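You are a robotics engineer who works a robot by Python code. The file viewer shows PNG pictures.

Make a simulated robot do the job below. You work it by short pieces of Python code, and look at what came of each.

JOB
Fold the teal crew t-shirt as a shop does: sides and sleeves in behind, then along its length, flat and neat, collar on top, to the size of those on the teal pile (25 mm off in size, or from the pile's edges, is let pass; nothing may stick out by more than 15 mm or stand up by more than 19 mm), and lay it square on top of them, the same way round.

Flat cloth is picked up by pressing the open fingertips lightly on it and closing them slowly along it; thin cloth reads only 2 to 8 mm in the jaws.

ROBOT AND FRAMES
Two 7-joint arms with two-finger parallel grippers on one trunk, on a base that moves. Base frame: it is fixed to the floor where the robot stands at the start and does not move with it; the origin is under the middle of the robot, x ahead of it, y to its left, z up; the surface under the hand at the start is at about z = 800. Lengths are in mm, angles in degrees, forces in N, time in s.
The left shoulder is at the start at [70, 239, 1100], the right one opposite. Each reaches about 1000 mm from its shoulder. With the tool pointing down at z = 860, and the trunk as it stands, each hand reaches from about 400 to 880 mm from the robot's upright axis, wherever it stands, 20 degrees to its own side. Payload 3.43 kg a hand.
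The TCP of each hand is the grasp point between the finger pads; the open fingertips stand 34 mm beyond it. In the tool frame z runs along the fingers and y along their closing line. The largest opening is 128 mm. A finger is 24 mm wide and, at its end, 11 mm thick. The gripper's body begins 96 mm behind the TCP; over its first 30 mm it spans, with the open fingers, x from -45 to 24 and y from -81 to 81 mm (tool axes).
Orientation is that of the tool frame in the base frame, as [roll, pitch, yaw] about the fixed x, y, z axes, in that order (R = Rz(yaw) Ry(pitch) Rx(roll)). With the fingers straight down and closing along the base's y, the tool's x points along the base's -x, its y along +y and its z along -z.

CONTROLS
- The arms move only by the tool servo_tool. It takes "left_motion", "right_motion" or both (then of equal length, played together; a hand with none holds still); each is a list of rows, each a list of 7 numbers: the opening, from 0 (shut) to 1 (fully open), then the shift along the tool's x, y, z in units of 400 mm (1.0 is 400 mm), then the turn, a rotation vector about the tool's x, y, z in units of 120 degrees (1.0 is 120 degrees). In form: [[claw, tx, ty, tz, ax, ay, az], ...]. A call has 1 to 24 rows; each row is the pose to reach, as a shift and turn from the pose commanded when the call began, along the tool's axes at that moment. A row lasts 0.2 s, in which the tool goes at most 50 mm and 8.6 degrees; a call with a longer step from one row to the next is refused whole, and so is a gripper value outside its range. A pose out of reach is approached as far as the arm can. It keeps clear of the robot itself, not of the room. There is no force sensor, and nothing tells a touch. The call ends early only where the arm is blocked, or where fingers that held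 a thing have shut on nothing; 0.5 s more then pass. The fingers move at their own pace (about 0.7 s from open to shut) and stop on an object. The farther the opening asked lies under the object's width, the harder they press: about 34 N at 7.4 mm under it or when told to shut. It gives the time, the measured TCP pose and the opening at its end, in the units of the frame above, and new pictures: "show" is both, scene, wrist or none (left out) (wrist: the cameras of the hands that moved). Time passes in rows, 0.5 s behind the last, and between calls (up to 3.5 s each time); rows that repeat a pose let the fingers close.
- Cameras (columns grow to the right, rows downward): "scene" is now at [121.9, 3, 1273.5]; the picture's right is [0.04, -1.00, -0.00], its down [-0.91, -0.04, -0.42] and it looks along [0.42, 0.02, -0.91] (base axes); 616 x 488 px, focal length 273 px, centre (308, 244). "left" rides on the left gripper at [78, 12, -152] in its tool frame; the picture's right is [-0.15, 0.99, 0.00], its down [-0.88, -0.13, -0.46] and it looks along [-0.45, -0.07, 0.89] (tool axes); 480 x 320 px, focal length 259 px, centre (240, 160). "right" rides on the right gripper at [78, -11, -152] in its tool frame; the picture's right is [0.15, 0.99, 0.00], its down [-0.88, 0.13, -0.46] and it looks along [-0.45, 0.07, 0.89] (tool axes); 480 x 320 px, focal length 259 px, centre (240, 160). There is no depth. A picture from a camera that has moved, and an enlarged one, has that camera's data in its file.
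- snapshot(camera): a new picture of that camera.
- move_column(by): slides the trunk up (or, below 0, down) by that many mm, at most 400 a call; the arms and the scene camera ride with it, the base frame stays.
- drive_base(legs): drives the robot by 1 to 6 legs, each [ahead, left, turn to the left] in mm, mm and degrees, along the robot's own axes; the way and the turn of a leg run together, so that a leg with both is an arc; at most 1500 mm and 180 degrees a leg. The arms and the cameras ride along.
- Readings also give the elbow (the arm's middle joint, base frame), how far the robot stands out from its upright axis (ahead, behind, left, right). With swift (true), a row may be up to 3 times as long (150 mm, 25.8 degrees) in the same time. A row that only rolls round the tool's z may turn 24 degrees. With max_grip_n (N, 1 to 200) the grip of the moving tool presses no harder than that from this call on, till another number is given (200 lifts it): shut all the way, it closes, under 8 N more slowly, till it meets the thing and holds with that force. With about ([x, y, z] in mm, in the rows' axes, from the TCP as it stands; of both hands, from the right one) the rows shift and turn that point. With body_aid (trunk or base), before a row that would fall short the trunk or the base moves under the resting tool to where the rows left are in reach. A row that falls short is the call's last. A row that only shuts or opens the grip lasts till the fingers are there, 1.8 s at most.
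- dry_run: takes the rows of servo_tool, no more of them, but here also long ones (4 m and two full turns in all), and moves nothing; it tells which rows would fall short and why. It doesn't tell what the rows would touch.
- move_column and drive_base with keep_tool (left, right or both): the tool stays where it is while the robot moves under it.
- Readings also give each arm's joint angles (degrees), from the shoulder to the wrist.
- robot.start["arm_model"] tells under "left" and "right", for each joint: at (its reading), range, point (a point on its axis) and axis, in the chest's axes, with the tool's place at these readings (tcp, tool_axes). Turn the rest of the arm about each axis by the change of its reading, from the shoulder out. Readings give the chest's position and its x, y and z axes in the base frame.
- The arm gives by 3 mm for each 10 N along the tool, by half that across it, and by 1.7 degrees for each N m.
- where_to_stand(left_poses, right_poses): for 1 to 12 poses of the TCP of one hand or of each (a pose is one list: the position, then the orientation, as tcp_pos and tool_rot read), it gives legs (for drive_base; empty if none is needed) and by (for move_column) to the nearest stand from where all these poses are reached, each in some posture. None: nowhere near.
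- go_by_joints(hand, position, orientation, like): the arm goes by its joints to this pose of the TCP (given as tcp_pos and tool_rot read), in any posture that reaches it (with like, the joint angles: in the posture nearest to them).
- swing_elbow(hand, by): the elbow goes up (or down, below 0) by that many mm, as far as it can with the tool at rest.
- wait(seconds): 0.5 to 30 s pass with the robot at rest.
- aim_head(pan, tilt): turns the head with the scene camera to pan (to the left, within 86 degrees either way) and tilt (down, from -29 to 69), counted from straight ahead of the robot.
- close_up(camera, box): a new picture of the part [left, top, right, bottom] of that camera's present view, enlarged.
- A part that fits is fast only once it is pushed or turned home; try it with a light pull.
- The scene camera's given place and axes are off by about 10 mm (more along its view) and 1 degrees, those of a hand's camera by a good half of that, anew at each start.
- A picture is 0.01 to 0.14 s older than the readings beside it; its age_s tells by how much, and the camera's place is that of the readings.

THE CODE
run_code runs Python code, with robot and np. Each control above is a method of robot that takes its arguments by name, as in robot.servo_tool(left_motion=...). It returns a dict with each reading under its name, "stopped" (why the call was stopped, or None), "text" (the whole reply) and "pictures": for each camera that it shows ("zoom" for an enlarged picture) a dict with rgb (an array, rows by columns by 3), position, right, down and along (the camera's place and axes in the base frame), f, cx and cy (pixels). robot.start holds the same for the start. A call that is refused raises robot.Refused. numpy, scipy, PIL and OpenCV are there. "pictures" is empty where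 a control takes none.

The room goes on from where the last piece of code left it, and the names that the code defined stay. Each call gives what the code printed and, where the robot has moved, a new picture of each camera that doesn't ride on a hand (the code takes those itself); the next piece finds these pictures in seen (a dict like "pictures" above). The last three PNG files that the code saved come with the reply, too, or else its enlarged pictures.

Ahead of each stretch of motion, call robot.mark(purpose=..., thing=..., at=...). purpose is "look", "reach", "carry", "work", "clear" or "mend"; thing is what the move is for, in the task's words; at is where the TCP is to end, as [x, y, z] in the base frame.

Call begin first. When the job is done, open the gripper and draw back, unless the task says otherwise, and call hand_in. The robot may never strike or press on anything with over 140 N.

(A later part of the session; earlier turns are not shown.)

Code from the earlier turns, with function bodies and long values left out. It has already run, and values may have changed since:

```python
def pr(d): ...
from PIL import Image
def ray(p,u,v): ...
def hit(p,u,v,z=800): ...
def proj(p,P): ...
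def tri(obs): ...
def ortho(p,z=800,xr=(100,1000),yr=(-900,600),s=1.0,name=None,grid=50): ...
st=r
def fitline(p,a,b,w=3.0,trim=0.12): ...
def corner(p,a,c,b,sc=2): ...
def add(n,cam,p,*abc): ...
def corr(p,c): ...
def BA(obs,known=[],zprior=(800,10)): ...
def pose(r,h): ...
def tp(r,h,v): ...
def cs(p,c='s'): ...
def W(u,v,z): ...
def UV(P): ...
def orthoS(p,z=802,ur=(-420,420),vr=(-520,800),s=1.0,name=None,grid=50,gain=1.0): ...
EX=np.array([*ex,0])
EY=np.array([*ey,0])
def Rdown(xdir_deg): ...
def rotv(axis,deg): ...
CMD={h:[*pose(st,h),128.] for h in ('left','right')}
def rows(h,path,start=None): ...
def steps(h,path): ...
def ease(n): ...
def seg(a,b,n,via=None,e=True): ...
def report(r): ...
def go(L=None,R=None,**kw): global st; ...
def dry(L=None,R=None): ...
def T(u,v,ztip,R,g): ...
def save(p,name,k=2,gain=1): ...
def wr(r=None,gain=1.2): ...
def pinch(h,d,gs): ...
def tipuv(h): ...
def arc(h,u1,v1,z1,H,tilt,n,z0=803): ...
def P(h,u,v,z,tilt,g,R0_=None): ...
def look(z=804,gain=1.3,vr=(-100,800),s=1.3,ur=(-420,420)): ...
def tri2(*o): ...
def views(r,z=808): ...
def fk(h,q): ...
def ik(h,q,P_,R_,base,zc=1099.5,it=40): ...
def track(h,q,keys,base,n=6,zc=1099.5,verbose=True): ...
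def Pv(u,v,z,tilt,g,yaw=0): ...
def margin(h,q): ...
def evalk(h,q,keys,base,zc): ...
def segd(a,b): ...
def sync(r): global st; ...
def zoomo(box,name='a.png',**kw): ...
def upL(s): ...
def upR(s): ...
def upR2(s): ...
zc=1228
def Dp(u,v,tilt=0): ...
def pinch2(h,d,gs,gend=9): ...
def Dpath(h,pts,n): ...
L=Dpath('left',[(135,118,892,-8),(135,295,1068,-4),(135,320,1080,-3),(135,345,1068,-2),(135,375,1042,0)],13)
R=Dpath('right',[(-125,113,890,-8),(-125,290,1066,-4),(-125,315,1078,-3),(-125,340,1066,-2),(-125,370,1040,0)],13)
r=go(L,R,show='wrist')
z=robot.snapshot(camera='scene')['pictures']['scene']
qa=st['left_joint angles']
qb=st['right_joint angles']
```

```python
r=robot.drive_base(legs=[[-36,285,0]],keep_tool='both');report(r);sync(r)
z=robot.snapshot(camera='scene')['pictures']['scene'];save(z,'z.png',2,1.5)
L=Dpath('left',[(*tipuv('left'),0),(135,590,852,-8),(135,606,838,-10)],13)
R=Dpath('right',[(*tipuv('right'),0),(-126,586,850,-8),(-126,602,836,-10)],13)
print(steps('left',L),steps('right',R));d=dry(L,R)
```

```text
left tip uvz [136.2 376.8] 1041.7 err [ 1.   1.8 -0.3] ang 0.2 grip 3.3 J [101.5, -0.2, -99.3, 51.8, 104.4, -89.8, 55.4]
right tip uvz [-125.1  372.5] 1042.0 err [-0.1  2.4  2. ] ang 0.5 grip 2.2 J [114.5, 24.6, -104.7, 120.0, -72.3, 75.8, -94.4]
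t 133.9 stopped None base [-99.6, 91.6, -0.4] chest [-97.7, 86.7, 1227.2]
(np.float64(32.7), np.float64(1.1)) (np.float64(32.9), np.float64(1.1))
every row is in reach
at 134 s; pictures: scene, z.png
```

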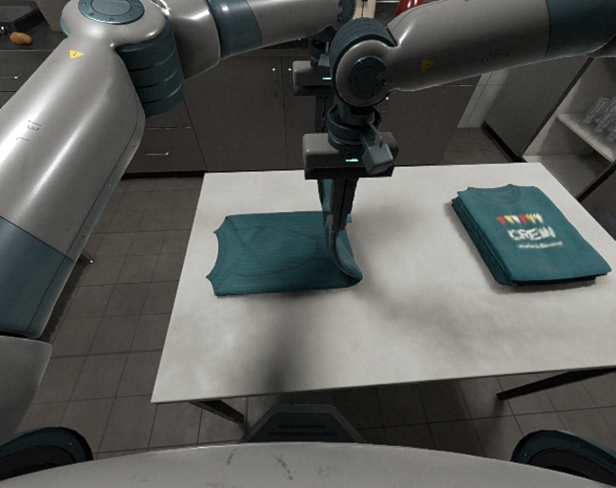

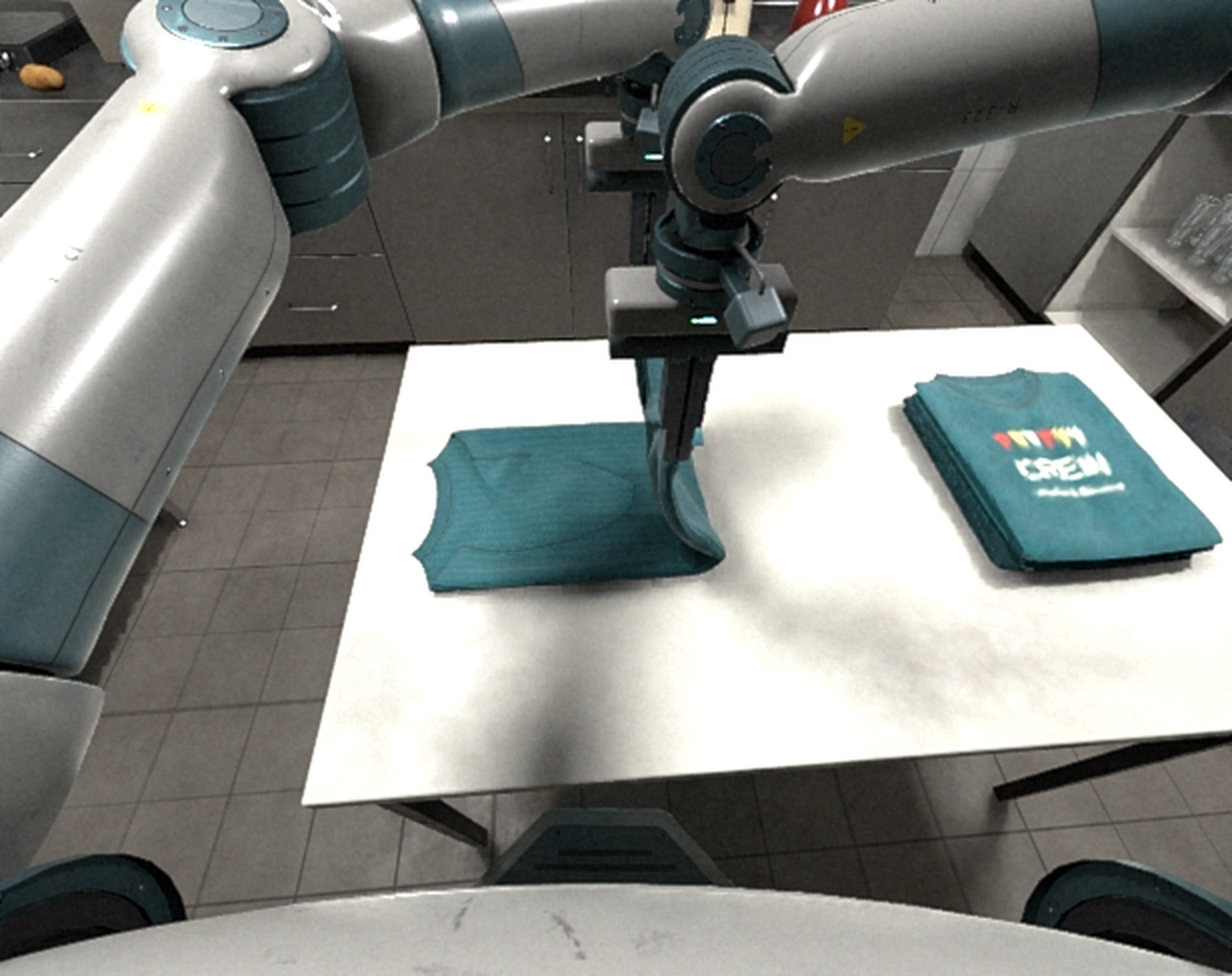

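```python
r=go(L,R,show='wrist')
z=zoomo([170,170,400,320],z=810,ur=(-200,200),vr=(280,760),s=2,gain=1.4,grid=20);save(z,'z.png',2,1.6)
save(r['pictures']['left'],'zl.png',2,1.3)
```

```text
left tip uvz [134.9 607.6] 837.8 err [-0.3  1.4 -0.2] ang 0.3 grip 3.3 J [85.6, 32.3, -101.6, 75.8, 96.4, -68.0, 46.3]
right tip uvz [-125.8  603.2] 835.6 err [ 0.1  1.2 -0.4] ang 0.0 grip 2.2 J [94.7, -16.3, -114.7, 87.1, -82.8, 74.2, -83.7]
t 137.2 stopped None base [-99.6, 91.6, -0.4] chest [-97.8, 89.4, 1227.5]
at 137 s; pictures: scene, a.png, z.png, zl.png
```

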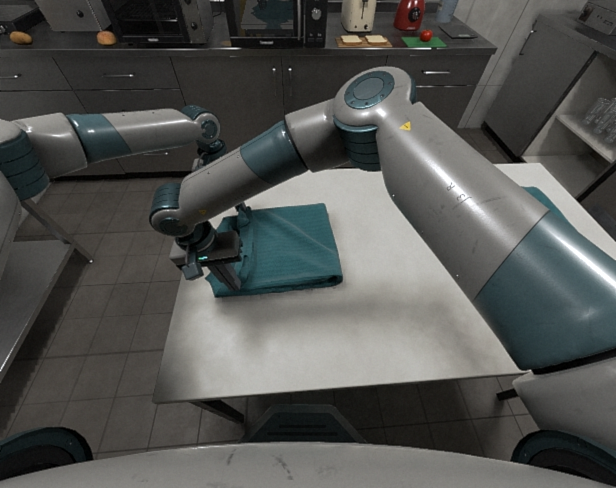

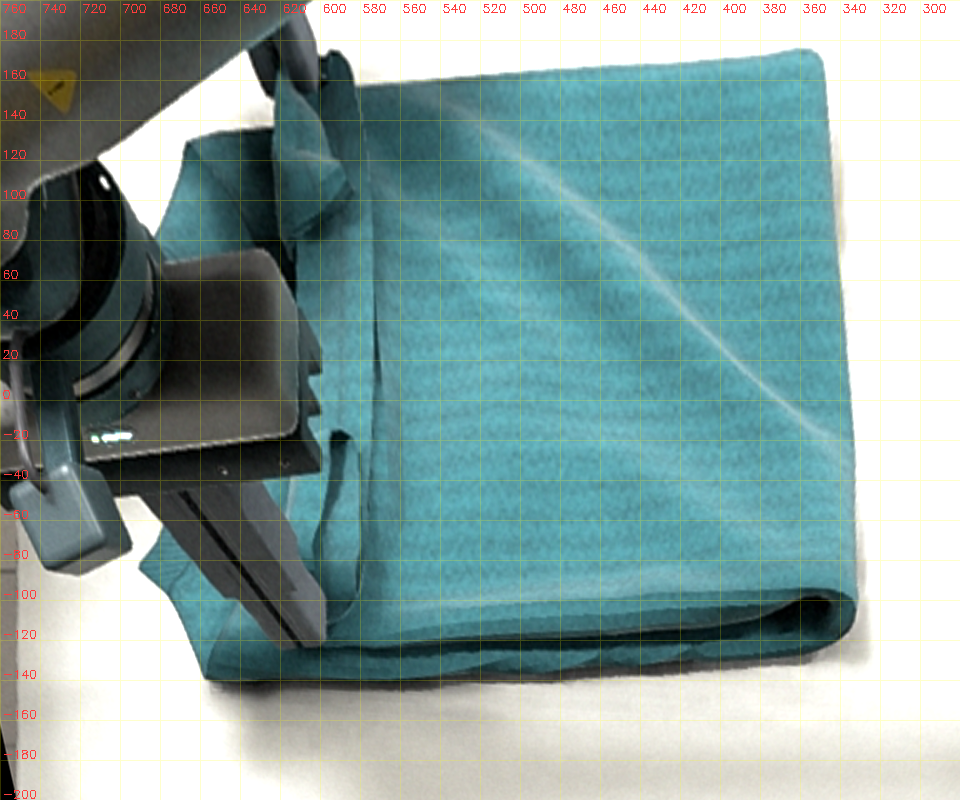

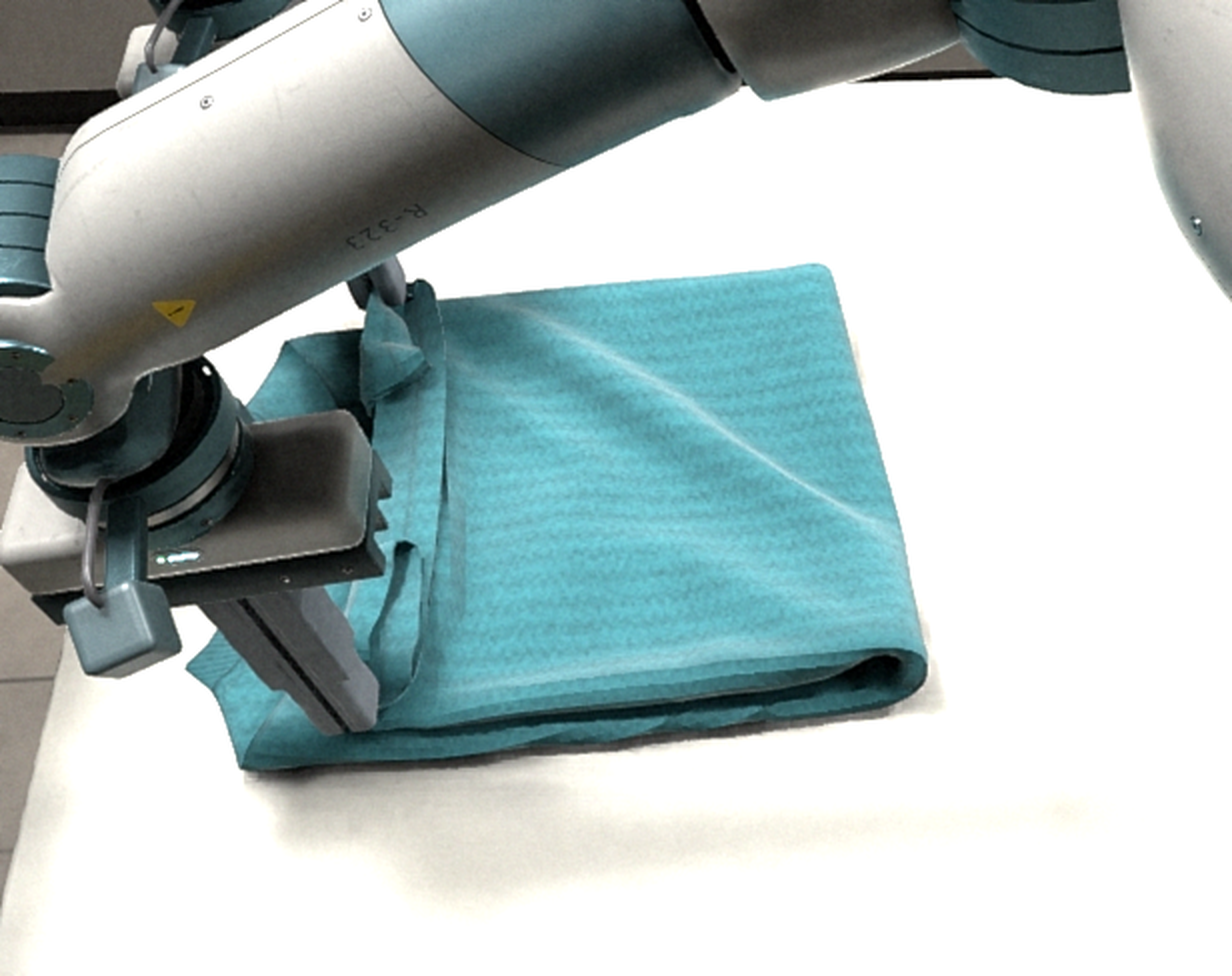

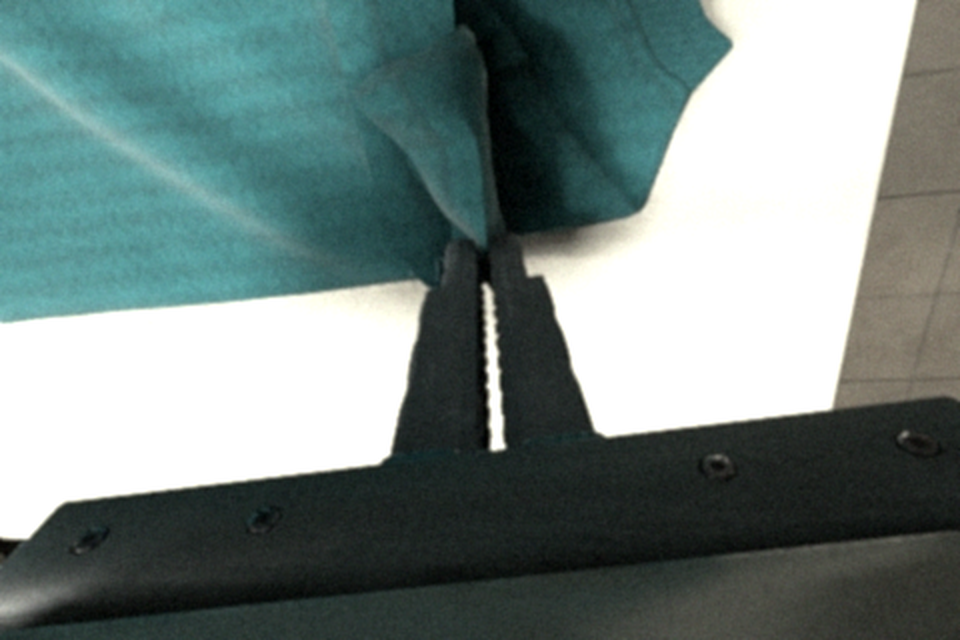

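```python
zsA=z
pl=cs(r['pictures']['left'],'l');pr_=cs(r['pictures']['right'],'r')
print('far shoulder',tri2((cs(z),288,342),(pl,645,210)))
a=orthoS(pl,z=815,ur=(20,200),vr=(300,760),s=2.5,grid=20);b=orthoS(pr_,z=815,ur=(-200,-20),vr=(300,760),s=2.5,grid=20,gain=1.4)
Image.fromarray(np.vstack([a,b])).save('b.png')
save(r['pictures']['right'],'zr.png',2,1.5)
print(UV(pl['position']),pl['position'][2],UV(pr_['position']),pr_['position'][2],UV(cs(z)['position']),cs(z)['position'][2])
```

```text
far shoulder (array([129.4, 667.5]), np.float64(808.0), [array([-1.7,  0.5]), array([-2.5,  1. ])])
[ 62.65025349 646.94551714] 1018.5941080931001 [-206.38164192  623.27084233] 1023.217840539171 [-457.67029234  463.02973542] 1431.1520436076971
at 137 s; pictures: b.png, zr.png
```

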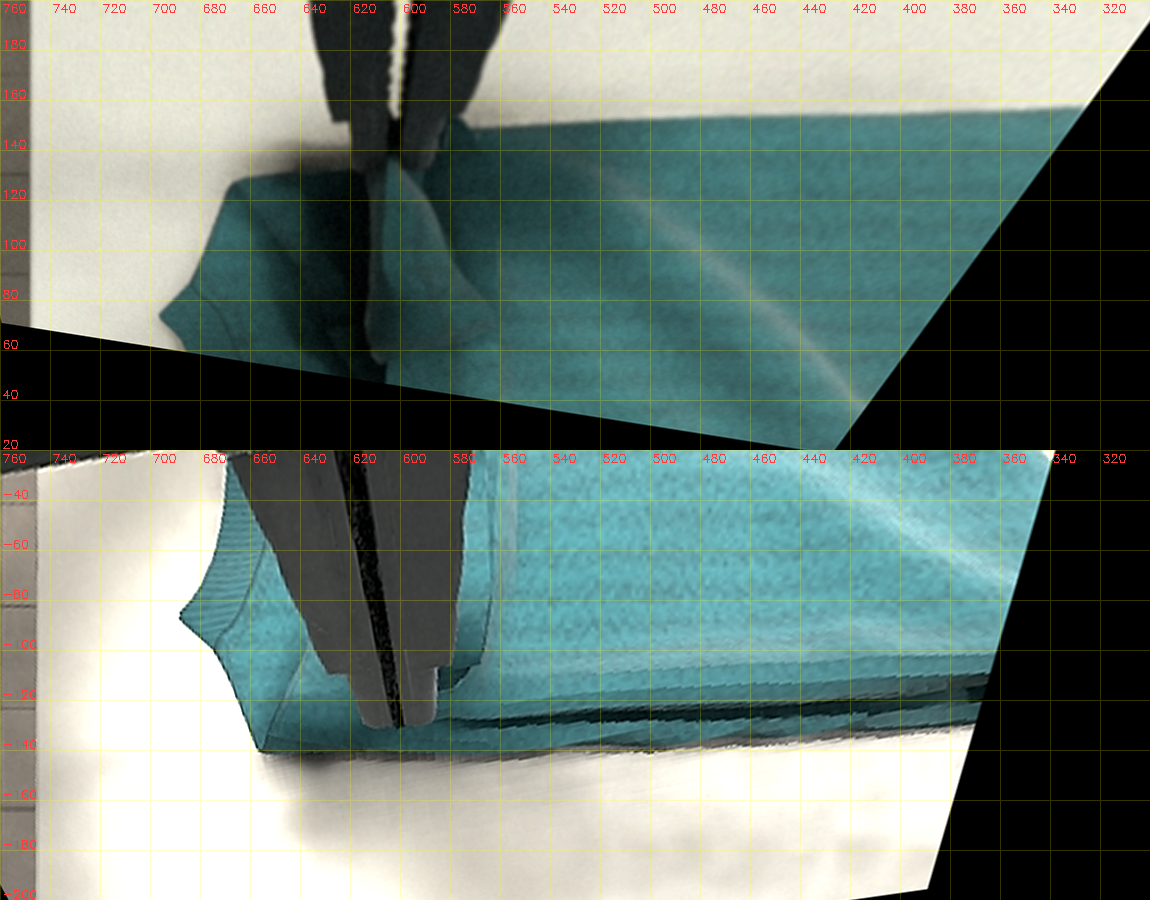

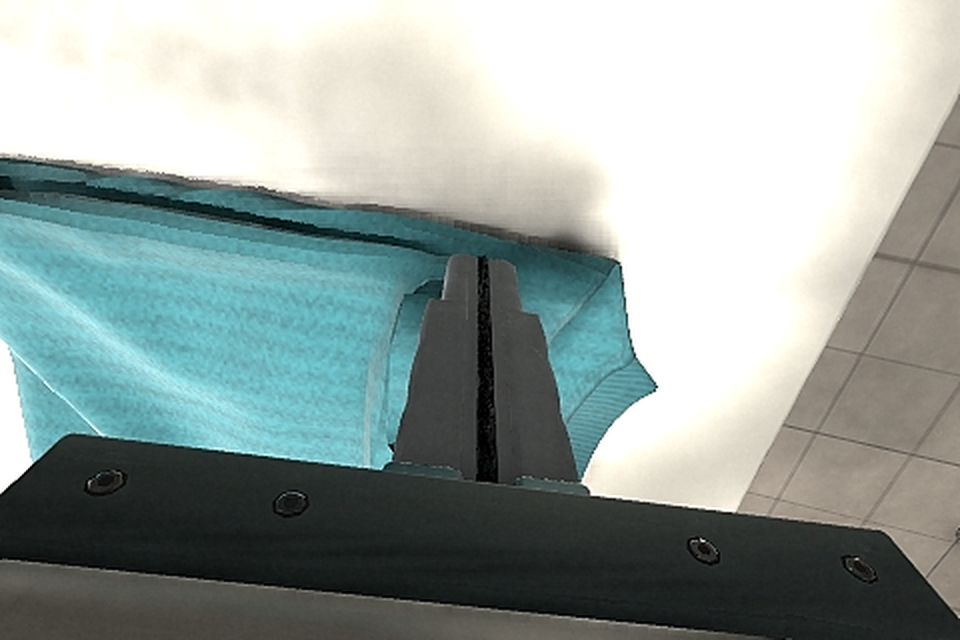

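```python
L=seg(CMD['left'],Pv(125,633,828,-6,0,180),4);R=seg(CMD['right'],Pv(-132,633,827,-6,0,180),4)
for i,(g,dv,dz,t) in enumerate([(16,1,0,-4),(22,6,0,-2),(24,14,2,0),(24,18,14,0),(26,14,32,0),(28,6,42,0)]):
    k=[0,0,0,2,8,14][i]
    L.append(Pv(125-k,633+dv,828+dz,t,g,180));R.append(Pv(-132+k,633+dv,827+dz,t,g,180))
print(steps('left',L),steps('right',R));d=dry(L,R)
if 'every row' in d['text']:
    robot.mark(purpose='work',thing='lay the hem at the collar',at=list(L[3][0]))
    r=go(L,R,show='wrist')
    z=robot.close_up(camera='scene',box=[170,170,400,320])['pictures']['zoom'];save(z,'z.png',2,1.6)
    pl=cs(r['pictures']['left'],'l');pr_=cs(r['pictures']['right'],'r')
    a=orthoS(pl,z=820,ur=(0,180),vr=(300,760),s=2.5,grid=20);b=orthoS(pr_,z=820,ur=(-180,0),vr=(300,760),s=2.5,grid=20,gain=1.4)
    Image.fromarray(np.vstack([a,b])).save('b.png');wr()
```

```text
(np.float64(19.4), np.float64(2.0)) (np.float64(19.4), np.float64(2.0))
every row is in reach
left tip uvz [110.6 641.4] 869.7 err [-0.7  2.3 -0.3] ang 0.2 grip 29.2 J [91.2, 33.6, -105.4, 83.5, 92.2, -75.4, 54.1]
right tip uvz [-117.5  640.7] 869.0 err [0.3 1.7 0. ] ang 0.1 grip 28.9 J [96.2, -13.4, -110.1, 89.1, -83.4, 68.6, -84.2]
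t 139.9 stopped None base [-99.6, 91.6, -0.4] chest [-97.8, 89.8, 1226.9]
at 140 s; pictures: scene, z.png, b.png, w.png
```

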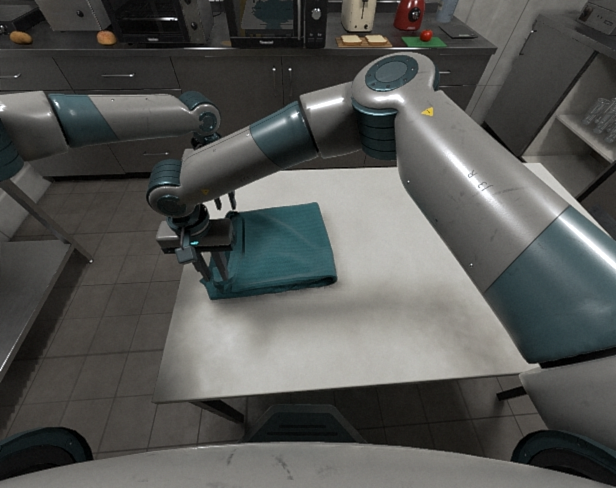

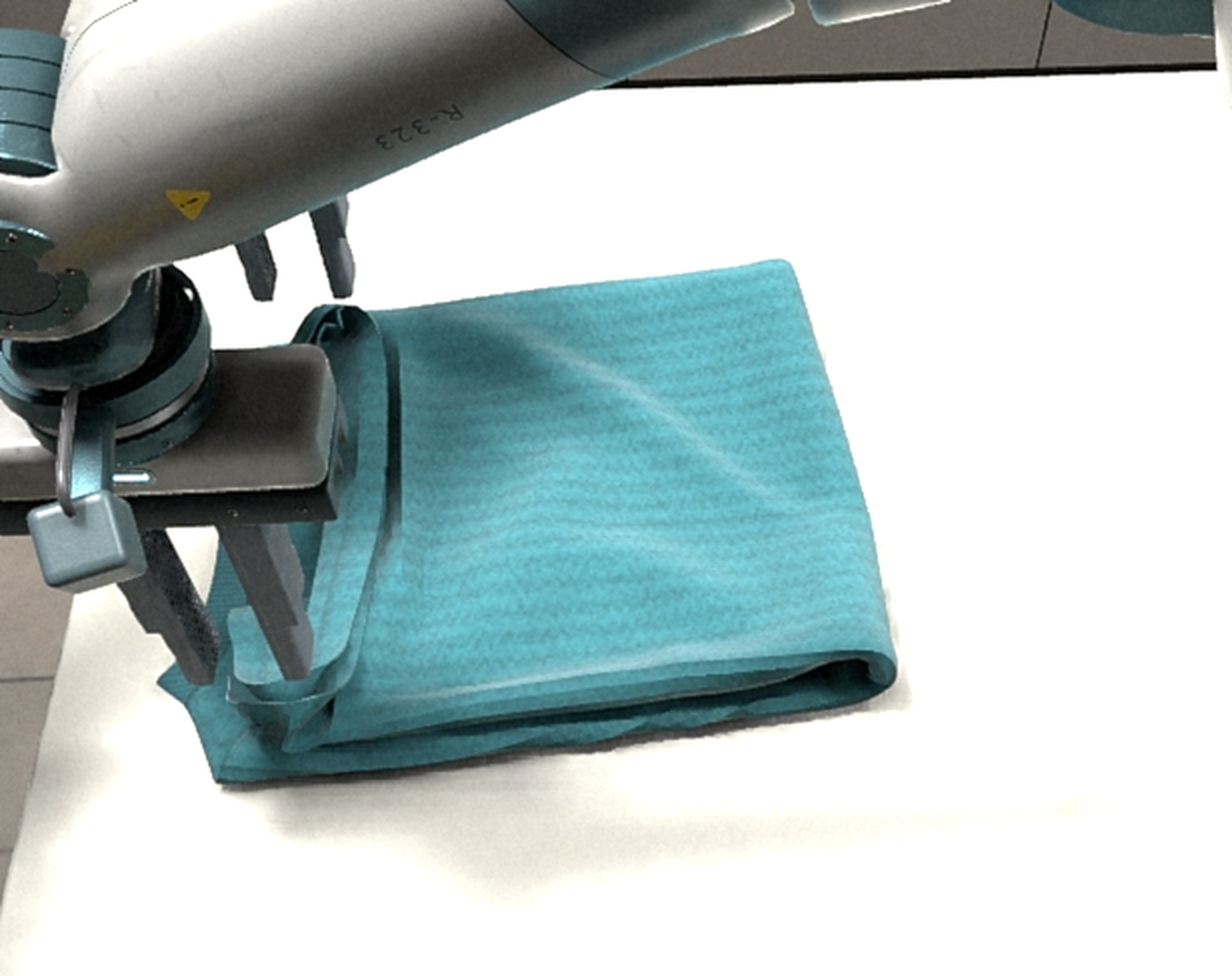

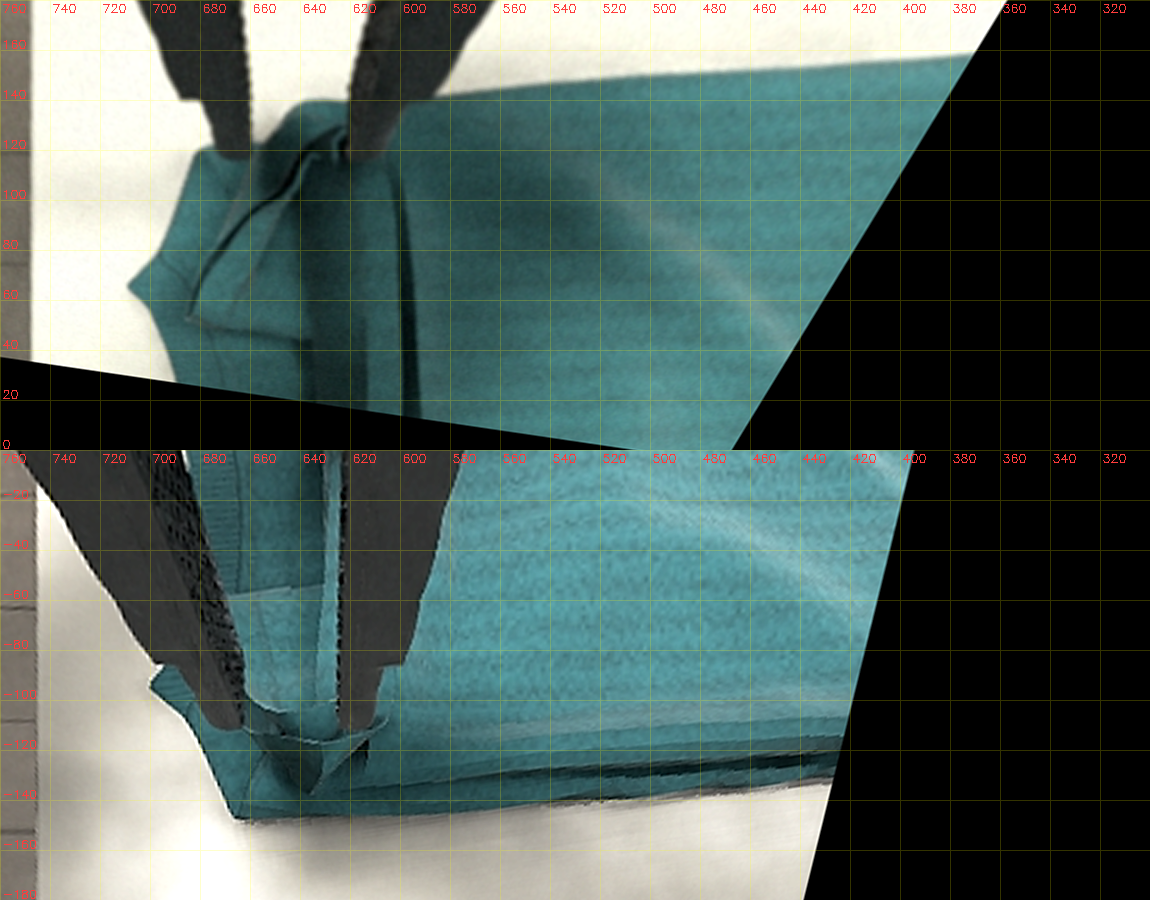

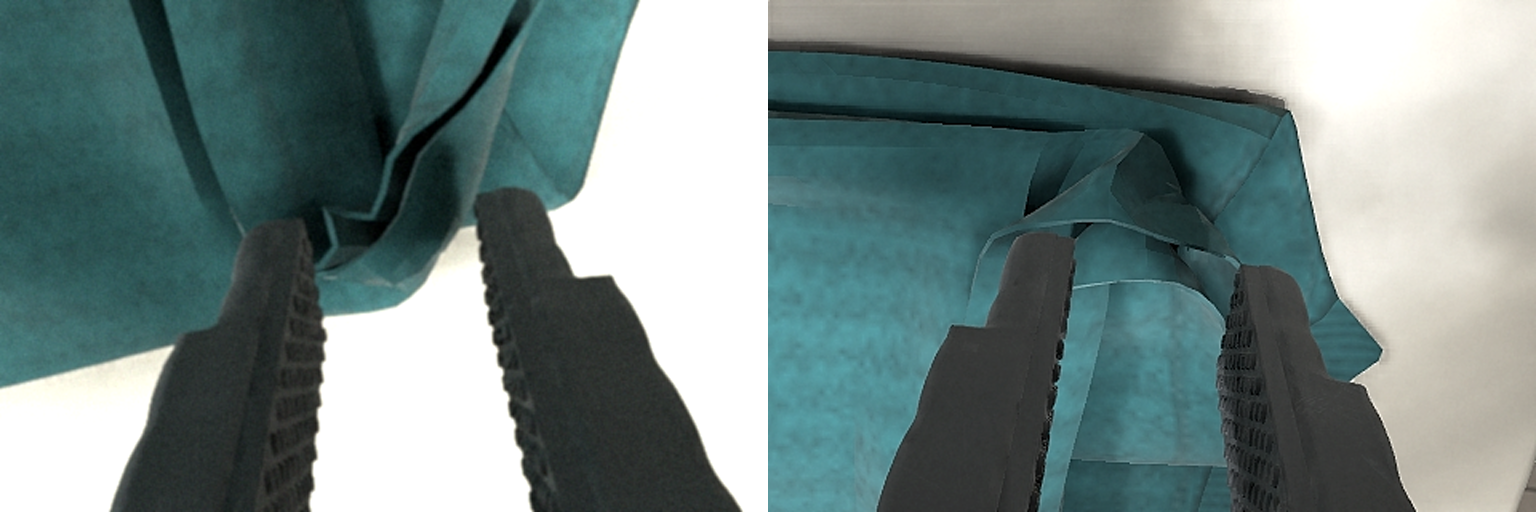

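```python
def stroke(u0,u):
    K=[(u0+(u-u0)*.3,622,870,0,24),(u0+(u-u0)*.7,598,864,0,18),(u,582,847,0,14),(u,578,829,0,14),(u,586,821,0,14),(u-1,602,820,0,14),(u-2,622,819,0,14),(u-4,642,818,0,14),(u-5,662,816.5,0,14),(u-7,682,815,0,14),(u-8,698,815,0,14),(u-8,706,826,0,16),(u-6,700,852,0,20),(u-3,682,882,0,26),(u,664,897,0,30)]
    return [Pv(*k,180) for k in K]
L=stroke(111,95);R=stroke(-118,-105)
print(steps('left',L),steps('right',R));d=dry(L,R)
if 'every row' in d['text']:
    robot.mark(purpose='work',thing='smooth the hem flat',at=list(L[10][0]))
    r=go(L,R,show='wrist')
    z=robot.close_up(camera='scene',box=[170,170,400,320])['pictures']['zoom'];save(z,'z.png',2,1.6)
    pl=cs(r['pictures']['left'],'l');pr_=cs(r['pictures']['right'],'r')
    a=orthoS(pl,z=815,ur=(-20,180),vr=(300,760),s=2.5,grid=20);b=orthoS(pr_,z=815,ur=(-180,20),vr=(300,760),s=2.5,grid=20,gain=1.4)
    Image.fromarray(np.vstack([a,b])).save('b.png');wr()
```

```text
(np.float64(35.1), np.float64(0.0)) (np.float64(35.1), np.float64(0.0))
every row is in reach
left tip uvz [ 94.5 666.6] 896.8 err [-0.8  2.5 -0.2] ang 0.2 grip 30.3 J [94.6, 37.8, -106.5, 88.7, 93.6, -76.3, 54.5]
right tip uvz [-104.6  665.6] 896.6 err [ 0.3  1.7 -0.4] ang 0.1 grip 30.0 J [97.2, -15.9, -107.1, 83.4, -80.9, 72.1, -87.6]
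t 144.0 stopped None base [-99.6, 91.6, -0.4] chest [-98.0, 90.3, 1226.9]
at 144 s; pictures: scene, z.png, b.png, w.png
```

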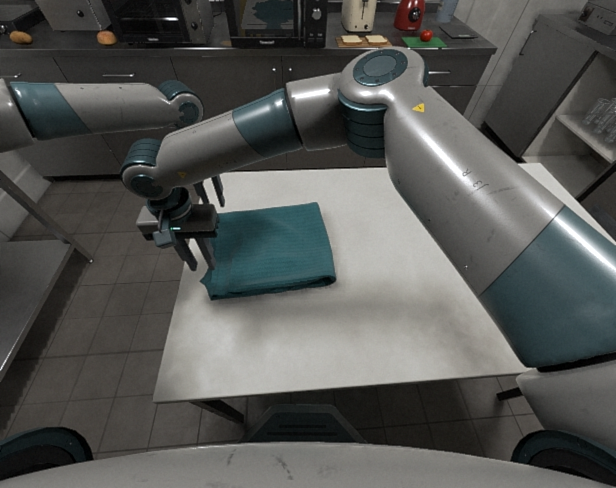

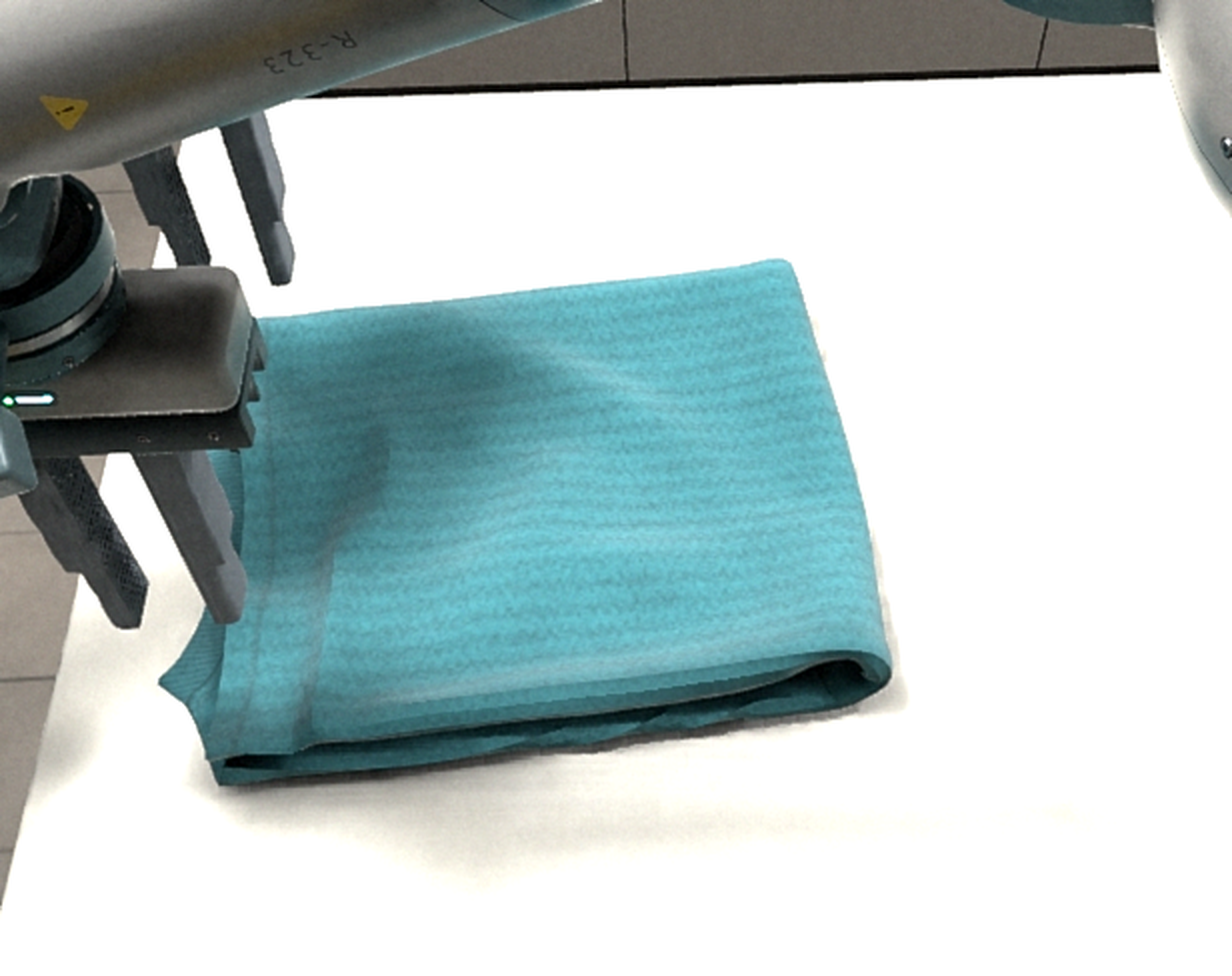

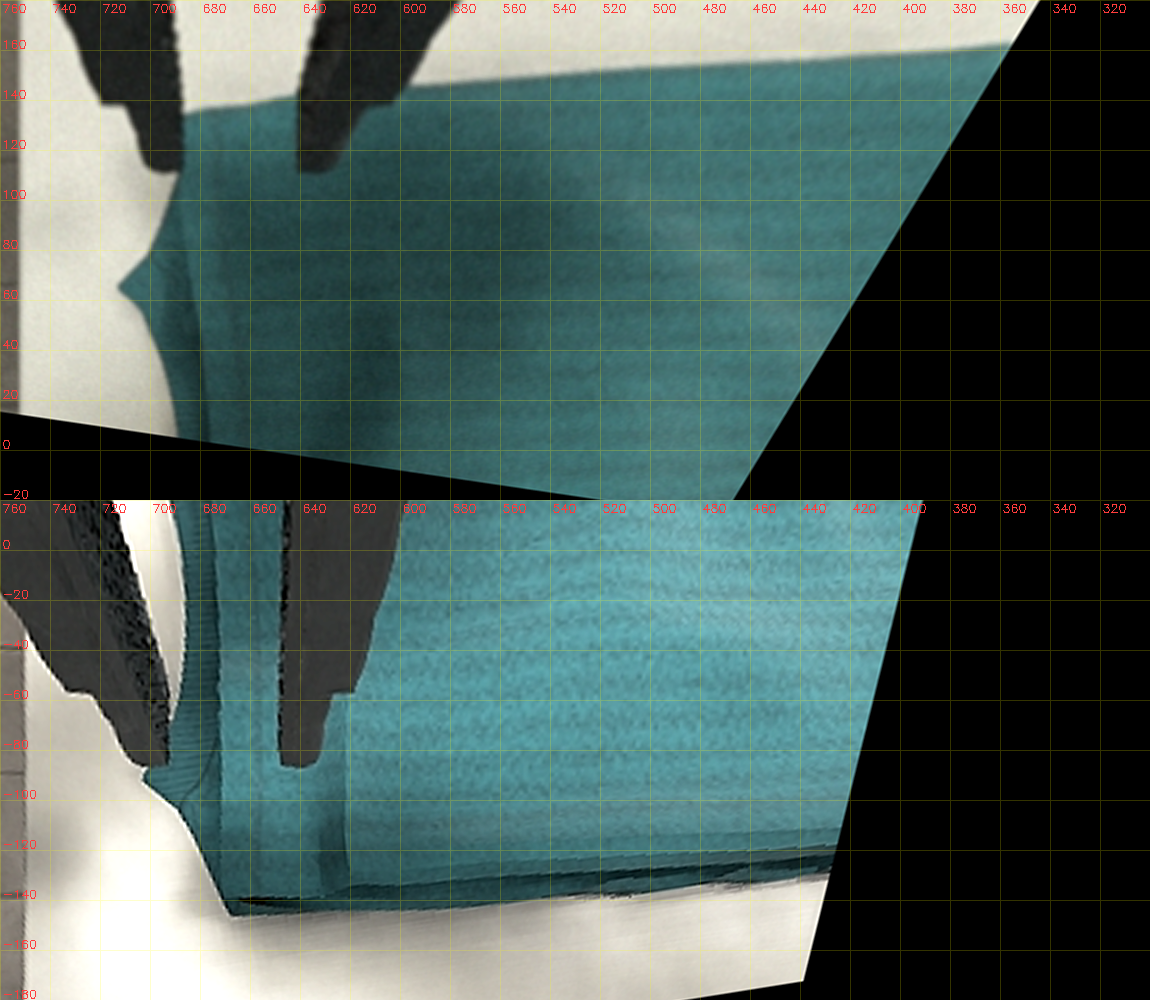

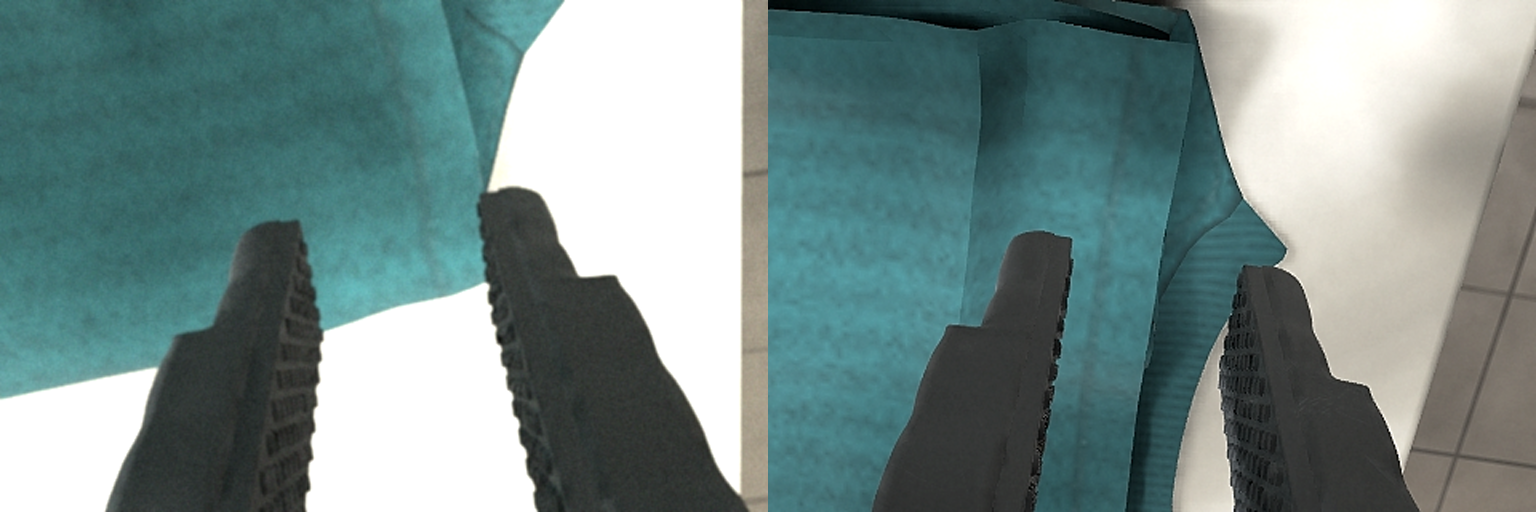

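```python
orthoS(cs(z),z=817,ur=(-200,220),vr=(280,760),s=2,gain=1.4,grid=20,name='a.png')
zsB=z
def pair(cu,cv,z,phi,lean,g,half=102,yaws=(0,0)):
    A=np.cos(np.radians(phi))*EX+np.sin(np.radians(phi))*EY
    out=[]
    for sgn,yaw in zip((1,-1),yaws):
        R_=rotv(A,lean)@Rdown(yaw+phi)
        t=W(cu,cv,z)+sgn*half*A
        out.append([t-34*R_[:,2],R_,g])
    return out
def keys(yaws):
    return [pair(*k,yaws=yaws) for k in [(24,325,845,5,55,50),(20,362,818,5,55,50),(30,350,1020,10,30,0),(70,260,1215,25,5,0),(170,20,1230,60,-10,0),(225,-210,1225,90,-25,0),(225,-210,1150,90,-30,0),(40,-210,1010,90,-38,0),(-145,-210,872,90,-45,0),(-185,-210,905,90,-42,30)]]
qa=st['left_joint angles'];qb=st['right_joint angles']
for base in [(-125,-380,0),(-150,-380,0),(-150,-420,5),(-130,-340,0)]:
  dy=np.array([base[0]+99.6,base[1]-91.6,0])
  for yaw in (180,0):
    K=keys((yaw,yaw));res=[]
    for i,(h,q) in enumerate((('left',qa),('right',qb))):
        k0=[CMD[h][0]+dy,CMD[h][1],30]
        pre=[k0] if yaw==180 else [k0,[k0[0],Rdown(90),30],[k0[0],Rdown(5),30]]
        a=evalk(h,q,pre+[k[i] for k in K],base,zc);res.append(a)
        print(base,yaw,h,a[1:3])
    print('   clear',[segd(x,y) for x,y in zip(res[0][3][-10:],res[1][3][-10:])])
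```

```text
(-125, -380, 0) 180 left (np.float64(28.2), array([56.,  5., 17.,  8., 55.,  0.,  0.]))
(-125, -380, 0) 180 right (np.float64(195.4), array([34.,  0.,  0.,  0.,  0.,  6.,  0.]))
   clear [116, 116, 110, 121, 221, 208, 199, 193, 211, 221]
(-125, -380, 0) 0 left (np.float64(24.6), array([55.,  5., 19.,  8., 57.,  7., 18.]))
(-125, -380, 0) 0 right (np.float64(42.6), array([55.,  0., 27.,  0.,  0., 11., 84.]))
   clear [116, 115, 110, 120, 191, 218, 204, 204, 204, 221]
(-150, -380, 0) 180 left (np.float64(55.7), array([60.,  5., 18.,  0., 62.,  0.,  0.]))
(-150, -380, 0) 180 right (np.float64(215.6), array([36.,  0.,  0.,  0.,  0.,  8.,  0.]))
   clear [79, 79, 28, 131, 226, 212, 200, 190, 207, 226]
(-150, -380, 0) 0 left (np.float64(43.4), array([60.,  5., 20.,  8., 63.,  9., 12.]))
(-150, -380, 0) 0 right (np.float64(396.8), array([56.,  0., 27.,  0., 80., 10., 42.]))
   clear [78, 78, 89, 131, 194, 221, 201, 173, 226, 207]
(-150, -420, 5) 180 left (np.float64(57.8), array([61.,  3., 18.,  3., 64.,  0.,  0.]))
(-150, -420, 5) 180 right (np.float64(194.6), array([35.,  0.,  0.,  0.,  0.,  8.,  0.]))
   clear [72, 73, 32, 124, 217, 209, 198, 196, 203, 229]
(-150, -420, 5) 0 left (np.float64(57.8), array([61.,  3., 20.,  2., 67., 11.,  5.]))
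(-150, -420, 5) 0 right (np.float64(419.0), array([57.,  0., 21.,  0., 81.,  9., 55.]))
   clear [72, 73, 35, 123, 189, 217, 201, 172, 222, 204]
(-130, -340, 0) 180 left (np.float64(207.3), array([17.,  0.,  0.,  8., 18.,  7.,  0.]))
(-130, -340, 0) 180 right (np.float64(206.3), array([34.,  2.,  0.,  0.,  0.,  6.,  0.]))
   clear [102, 107, 117, 104, 219, 203, 190, 168, 319, 356]
(-130, -340, 0) 0 left (np.float64(39.0), array([51.,  2., 17.,  8., 57.,  7., 19.]))
(-130, -340, 0) 0 right (np.float64(24.6), array([50.,  2., 14.,  0.,  0., 15., 84.]))
   clear [102, 106, 117, 104, 194, 227, 210, 204, 204, 216]
at 144 s; pictures: a.png
```

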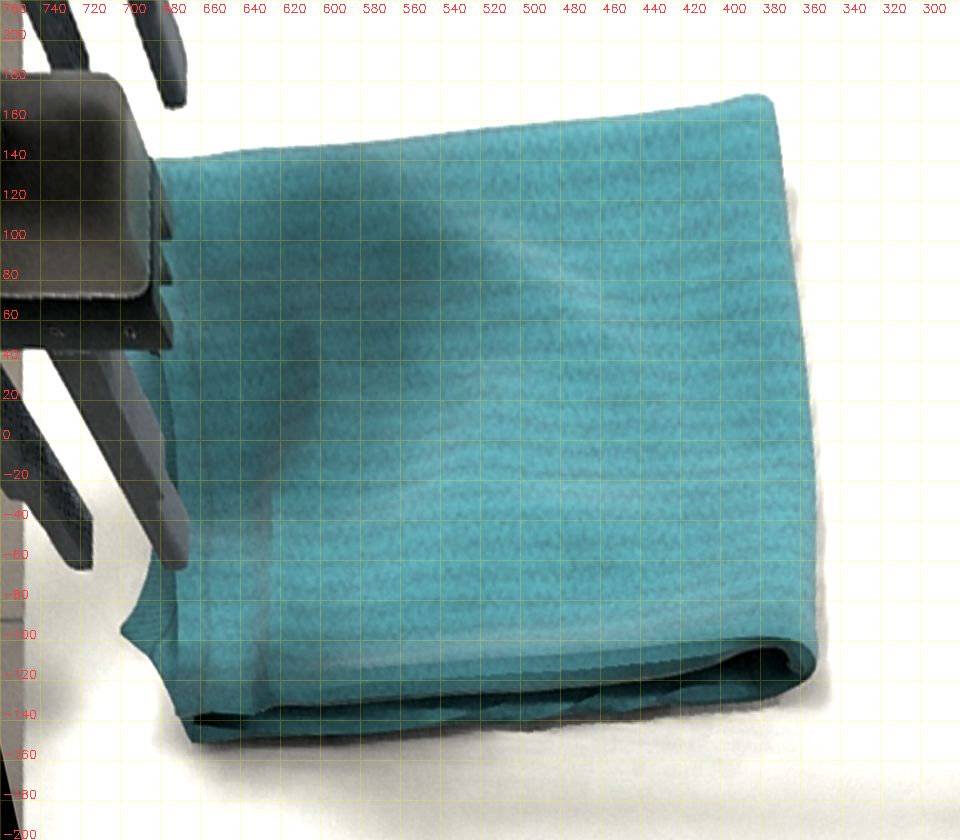

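```python
def start_for(base,yaw,h):
    dy=np.array([base[0]+99.6,base[1]-91.6,0]);k0=[CMD[h][0]+dy,CMD[h][1],30]
    return [k0] if yaw==180 else [k0,[k0[0],Rdown(90),30],[k0[0],Rdown(5),30]]
best={}
for base in [(-40,-200,0),(-40,-260,0),(-40,-320,0),(-70,-260,0),(-40,-240,-10),(-10,-280,0)]:
  for lean in (45,55):
    K=[pair(*k) for k in [(24,325,845,5,lean,50),(20,362,818,5,lean,50),(30,350,1020,10,25,0),(60,250,1210,35,0,0),(90,100,1215,90,-10,0)]];res=[]
    for i,(h,q) in enumerate((('left',qa),('right',qb))):
        res.append(evalk(h,q,start_for(base,0,h)+[k[i] for k in K],base,zc))
    best[base,lean]=res
    print(base,lean,res[0][1:3],res[1][1:3],[segd(x,y) for x,y in zip(res[0][3][-5:],res[1][3][-5:])])
res=best[(-40,-260,0),55]
for base in [(-100,-545,0),(-130,-545,0),(-160,-545,0),(-60,-545,0),(-110,-545,4)]:
    K=[pair(*k) for k in [(100,-210,1215,90,-10,0),(225,-210,1215,90,-30,0),(225,-210,1150,90,-32,0),(40,-210,1010,90,-38,0),(-145,-210,872,90,-42,0),(-180,-210,905,90,-35,30)]]
    o=[evalk(h,res[i][0],[k[i] for k in K],base,zc) for i,h in enumerate(('left','right'))]
    print(base,o[0][1:3],o[1][1:3],[segd(x,y) for x,y in zip(o[0][3],o[1][3])])
```

```text
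(-40, -200, 0) 45 (np.float64(0.2), array([49., 27., 24., 57., 53., 13., 51.])) (np.float64(0.3), array([41.,  5.,  9., 38., 79., 25., 84.])) [180, 181, 179, 201, 204]
(-40, -200, 0) 55 (np.float64(0.3), array([49., 20., 18., 50., 53.,  9., 51.])) (np.float64(0.2), array([43.,  5., 16., 38., 80., 23., 84.])) [176, 178, 179, 201, 204]
(-40, -260, 0) 45 (np.float64(0.2), array([48., 34., 24., 54., 53., 13., 51.])) (np.float64(0.3), array([43.,  5., 16., 44., 83., 25., 84.])) [179, 178, 172, 197, 204]
(-40, -260, 0) 55 (np.float64(0.2), array([47., 27., 18., 54., 53., 10., 51.])) (np.float64(0.3), array([44.,  5., 18., 44., 82., 24., 84.])) [177, 177, 172, 197, 204]
(-40, -320, 0) 45 (np.float64(0.2), array([47., 40., 23., 52., 54., 13., 49.])) (np.float64(0.2), array([45.,  5., 21., 51., 84., 24., 84.])) [175, 174, 162, 191, 204]
(-40, -320, 0) 55 (np.float64(0.2), array([46., 34., 18., 52., 53., 12., 49.])) (np.float64(0.3), array([46.,  5., 21., 50., 84., 24., 84.])) [175, 175, 161, 190, 204]
(-70, -260, 0) 45 (np.float64(0.2), array([49., 31., 24., 55., 54., 13., 49.])) (np.float64(0.2), array([44.,  5., 21., 49., 84., 25., 84.])) [166, 167, 162, 191, 204]
(-70, -260, 0) 55 (np.float64(0.3), array([49., 24., 18., 46., 54., 11., 49.])) (np.float64(0.2), array([45.,  5., 20., 48., 84., 25., 84.])) [162, 163, 162, 191, 204]
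(-40, -240, -10) 45 (np.float64(0.1), array([44., 46., 23., 46., 53., 13., 55.])) (np.float64(9.3), array([61.,  0., 57., 50., 56.,  7., 76.])) [191, 190, 184, 202, 204]
(-40, -240, -10) 55 (np.float64(0.1), array([44., 39., 18., 46., 53., 10., 55.])) (np.float64(9.3), array([61.,  0., 57., 50., 57.,  7., 76.])) [190, 190, 184, 202, 204]
(-10, -280, 0) 45 (np.float64(0.2), array([45., 38., 23., 47., 52., 14., 51.])) (np.float64(0.3), array([43.,  5., 14., 42., 53., 24., 65.])) [187, 186, 178, 199, 204]
(-10, -280, 0) 55 (np.float64(0.2), array([45., 32., 18., 47., 52., 10., 51.])) (np.float64(232.0), array([ 8.,  0.,  0., 42.,  0., 44.,  0.])) [186, 186, 195, 211, 146]
(-100, -545, 0) (np.float64(10.3), array([ 52.,  37.,  20.,   0.,  56.,  17., 121.])) (np.float64(24.3), array([ 55.,  34.,  22.,   0.,   7.,  22., 119.])) [204, 204, 204, 204, 204, 191]
(-130, -545, 0) (np.float64(0.3), array([ 54.,  32.,  20.,   2.,  56.,  22., 123.])) (np.float64(0.2), array([ 56.,  28.,  23.,   1.,   9.,  21., 110.])) [204, 204, 204, 204, 204, 204]
(-160, -545, 0) (np.float64(0.2), array([ 56.,  25.,  19.,   7.,  57.,  21., 112.])) (np.float64(349.9), array([58.,  0., 42.,  0., 50., 20., 90.])) [204, 205, 202, 170, 152, 153]
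(-60, -545, 0) (np.float64(40.1), array([ 50.,  30.,  18.,   0.,  55.,  11., 112.])) (np.float64(59.4), array([ 53.,  39.,  20.,   0.,   7.,  16., 128.])) [204, 204, 204, 204, 190, 155]
(-110, -545, 4) (np.float64(0.3), array([ 54.,  28.,  20.,   2.,  56.,  22., 124.])) (np.float64(32.5), array([ 54.,  39.,  23.,   0.,   6.,  22., 120.])) [204, 204, 204, 204, 204, 197]
at 144 s; pictures: none, as the robot has not moved
```

```python
robot.mark(purpose='reach',thing='folded end of the teal t-shirt',at=list(pair(20,362,818,5,55,50)[0][0]))
r=robot.drive_base(legs=[[50,-350,0.4]]);sync(r);report(r)
z=robot.snapshot(camera='scene')['pictures']['scene'];save(z,'z.png',2,1.4)
LC=robot.snapshot(camera='left')['pictures']['left'];RC=robot.snapshot(camera='right')['pictures']['right']
a=orthoS(cs(LC,'l'),z=817,ur=(0,200),vr=(280,560),s=2.5,grid=20);b=orthoS(cs(RC,'r'),z=817,ur=(-180,20),vr=(280,560),s=2.5,grid=20,gain=1.4)
Image.fromarray(np.vstack([a,b])).save('b.png')
save(RC,'zr.png',2,1.4)
```

```text
left tip uvz [116.6 315.9] 896.3 err [0. 0. 0.] ang 0.0 grip 30.3 J [94.6, 37.9, -106.5, 88.7, 93.6, -76.3, 54.5]
right tip uvz [-83.3 314.1] 896.2 err [0. 0. 0.] ang 0.0 grip 30.0 J [97.2, -16.1, -107.1, 83.2, -80.9, 72.2, -87.5]
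t 146.5 stopped None base [-52.7, -265.7, 0.2] chest [-48.2, -261.7, 1226.9]
at 146 s; pictures: scene, z.png, b.png, zr.png
```

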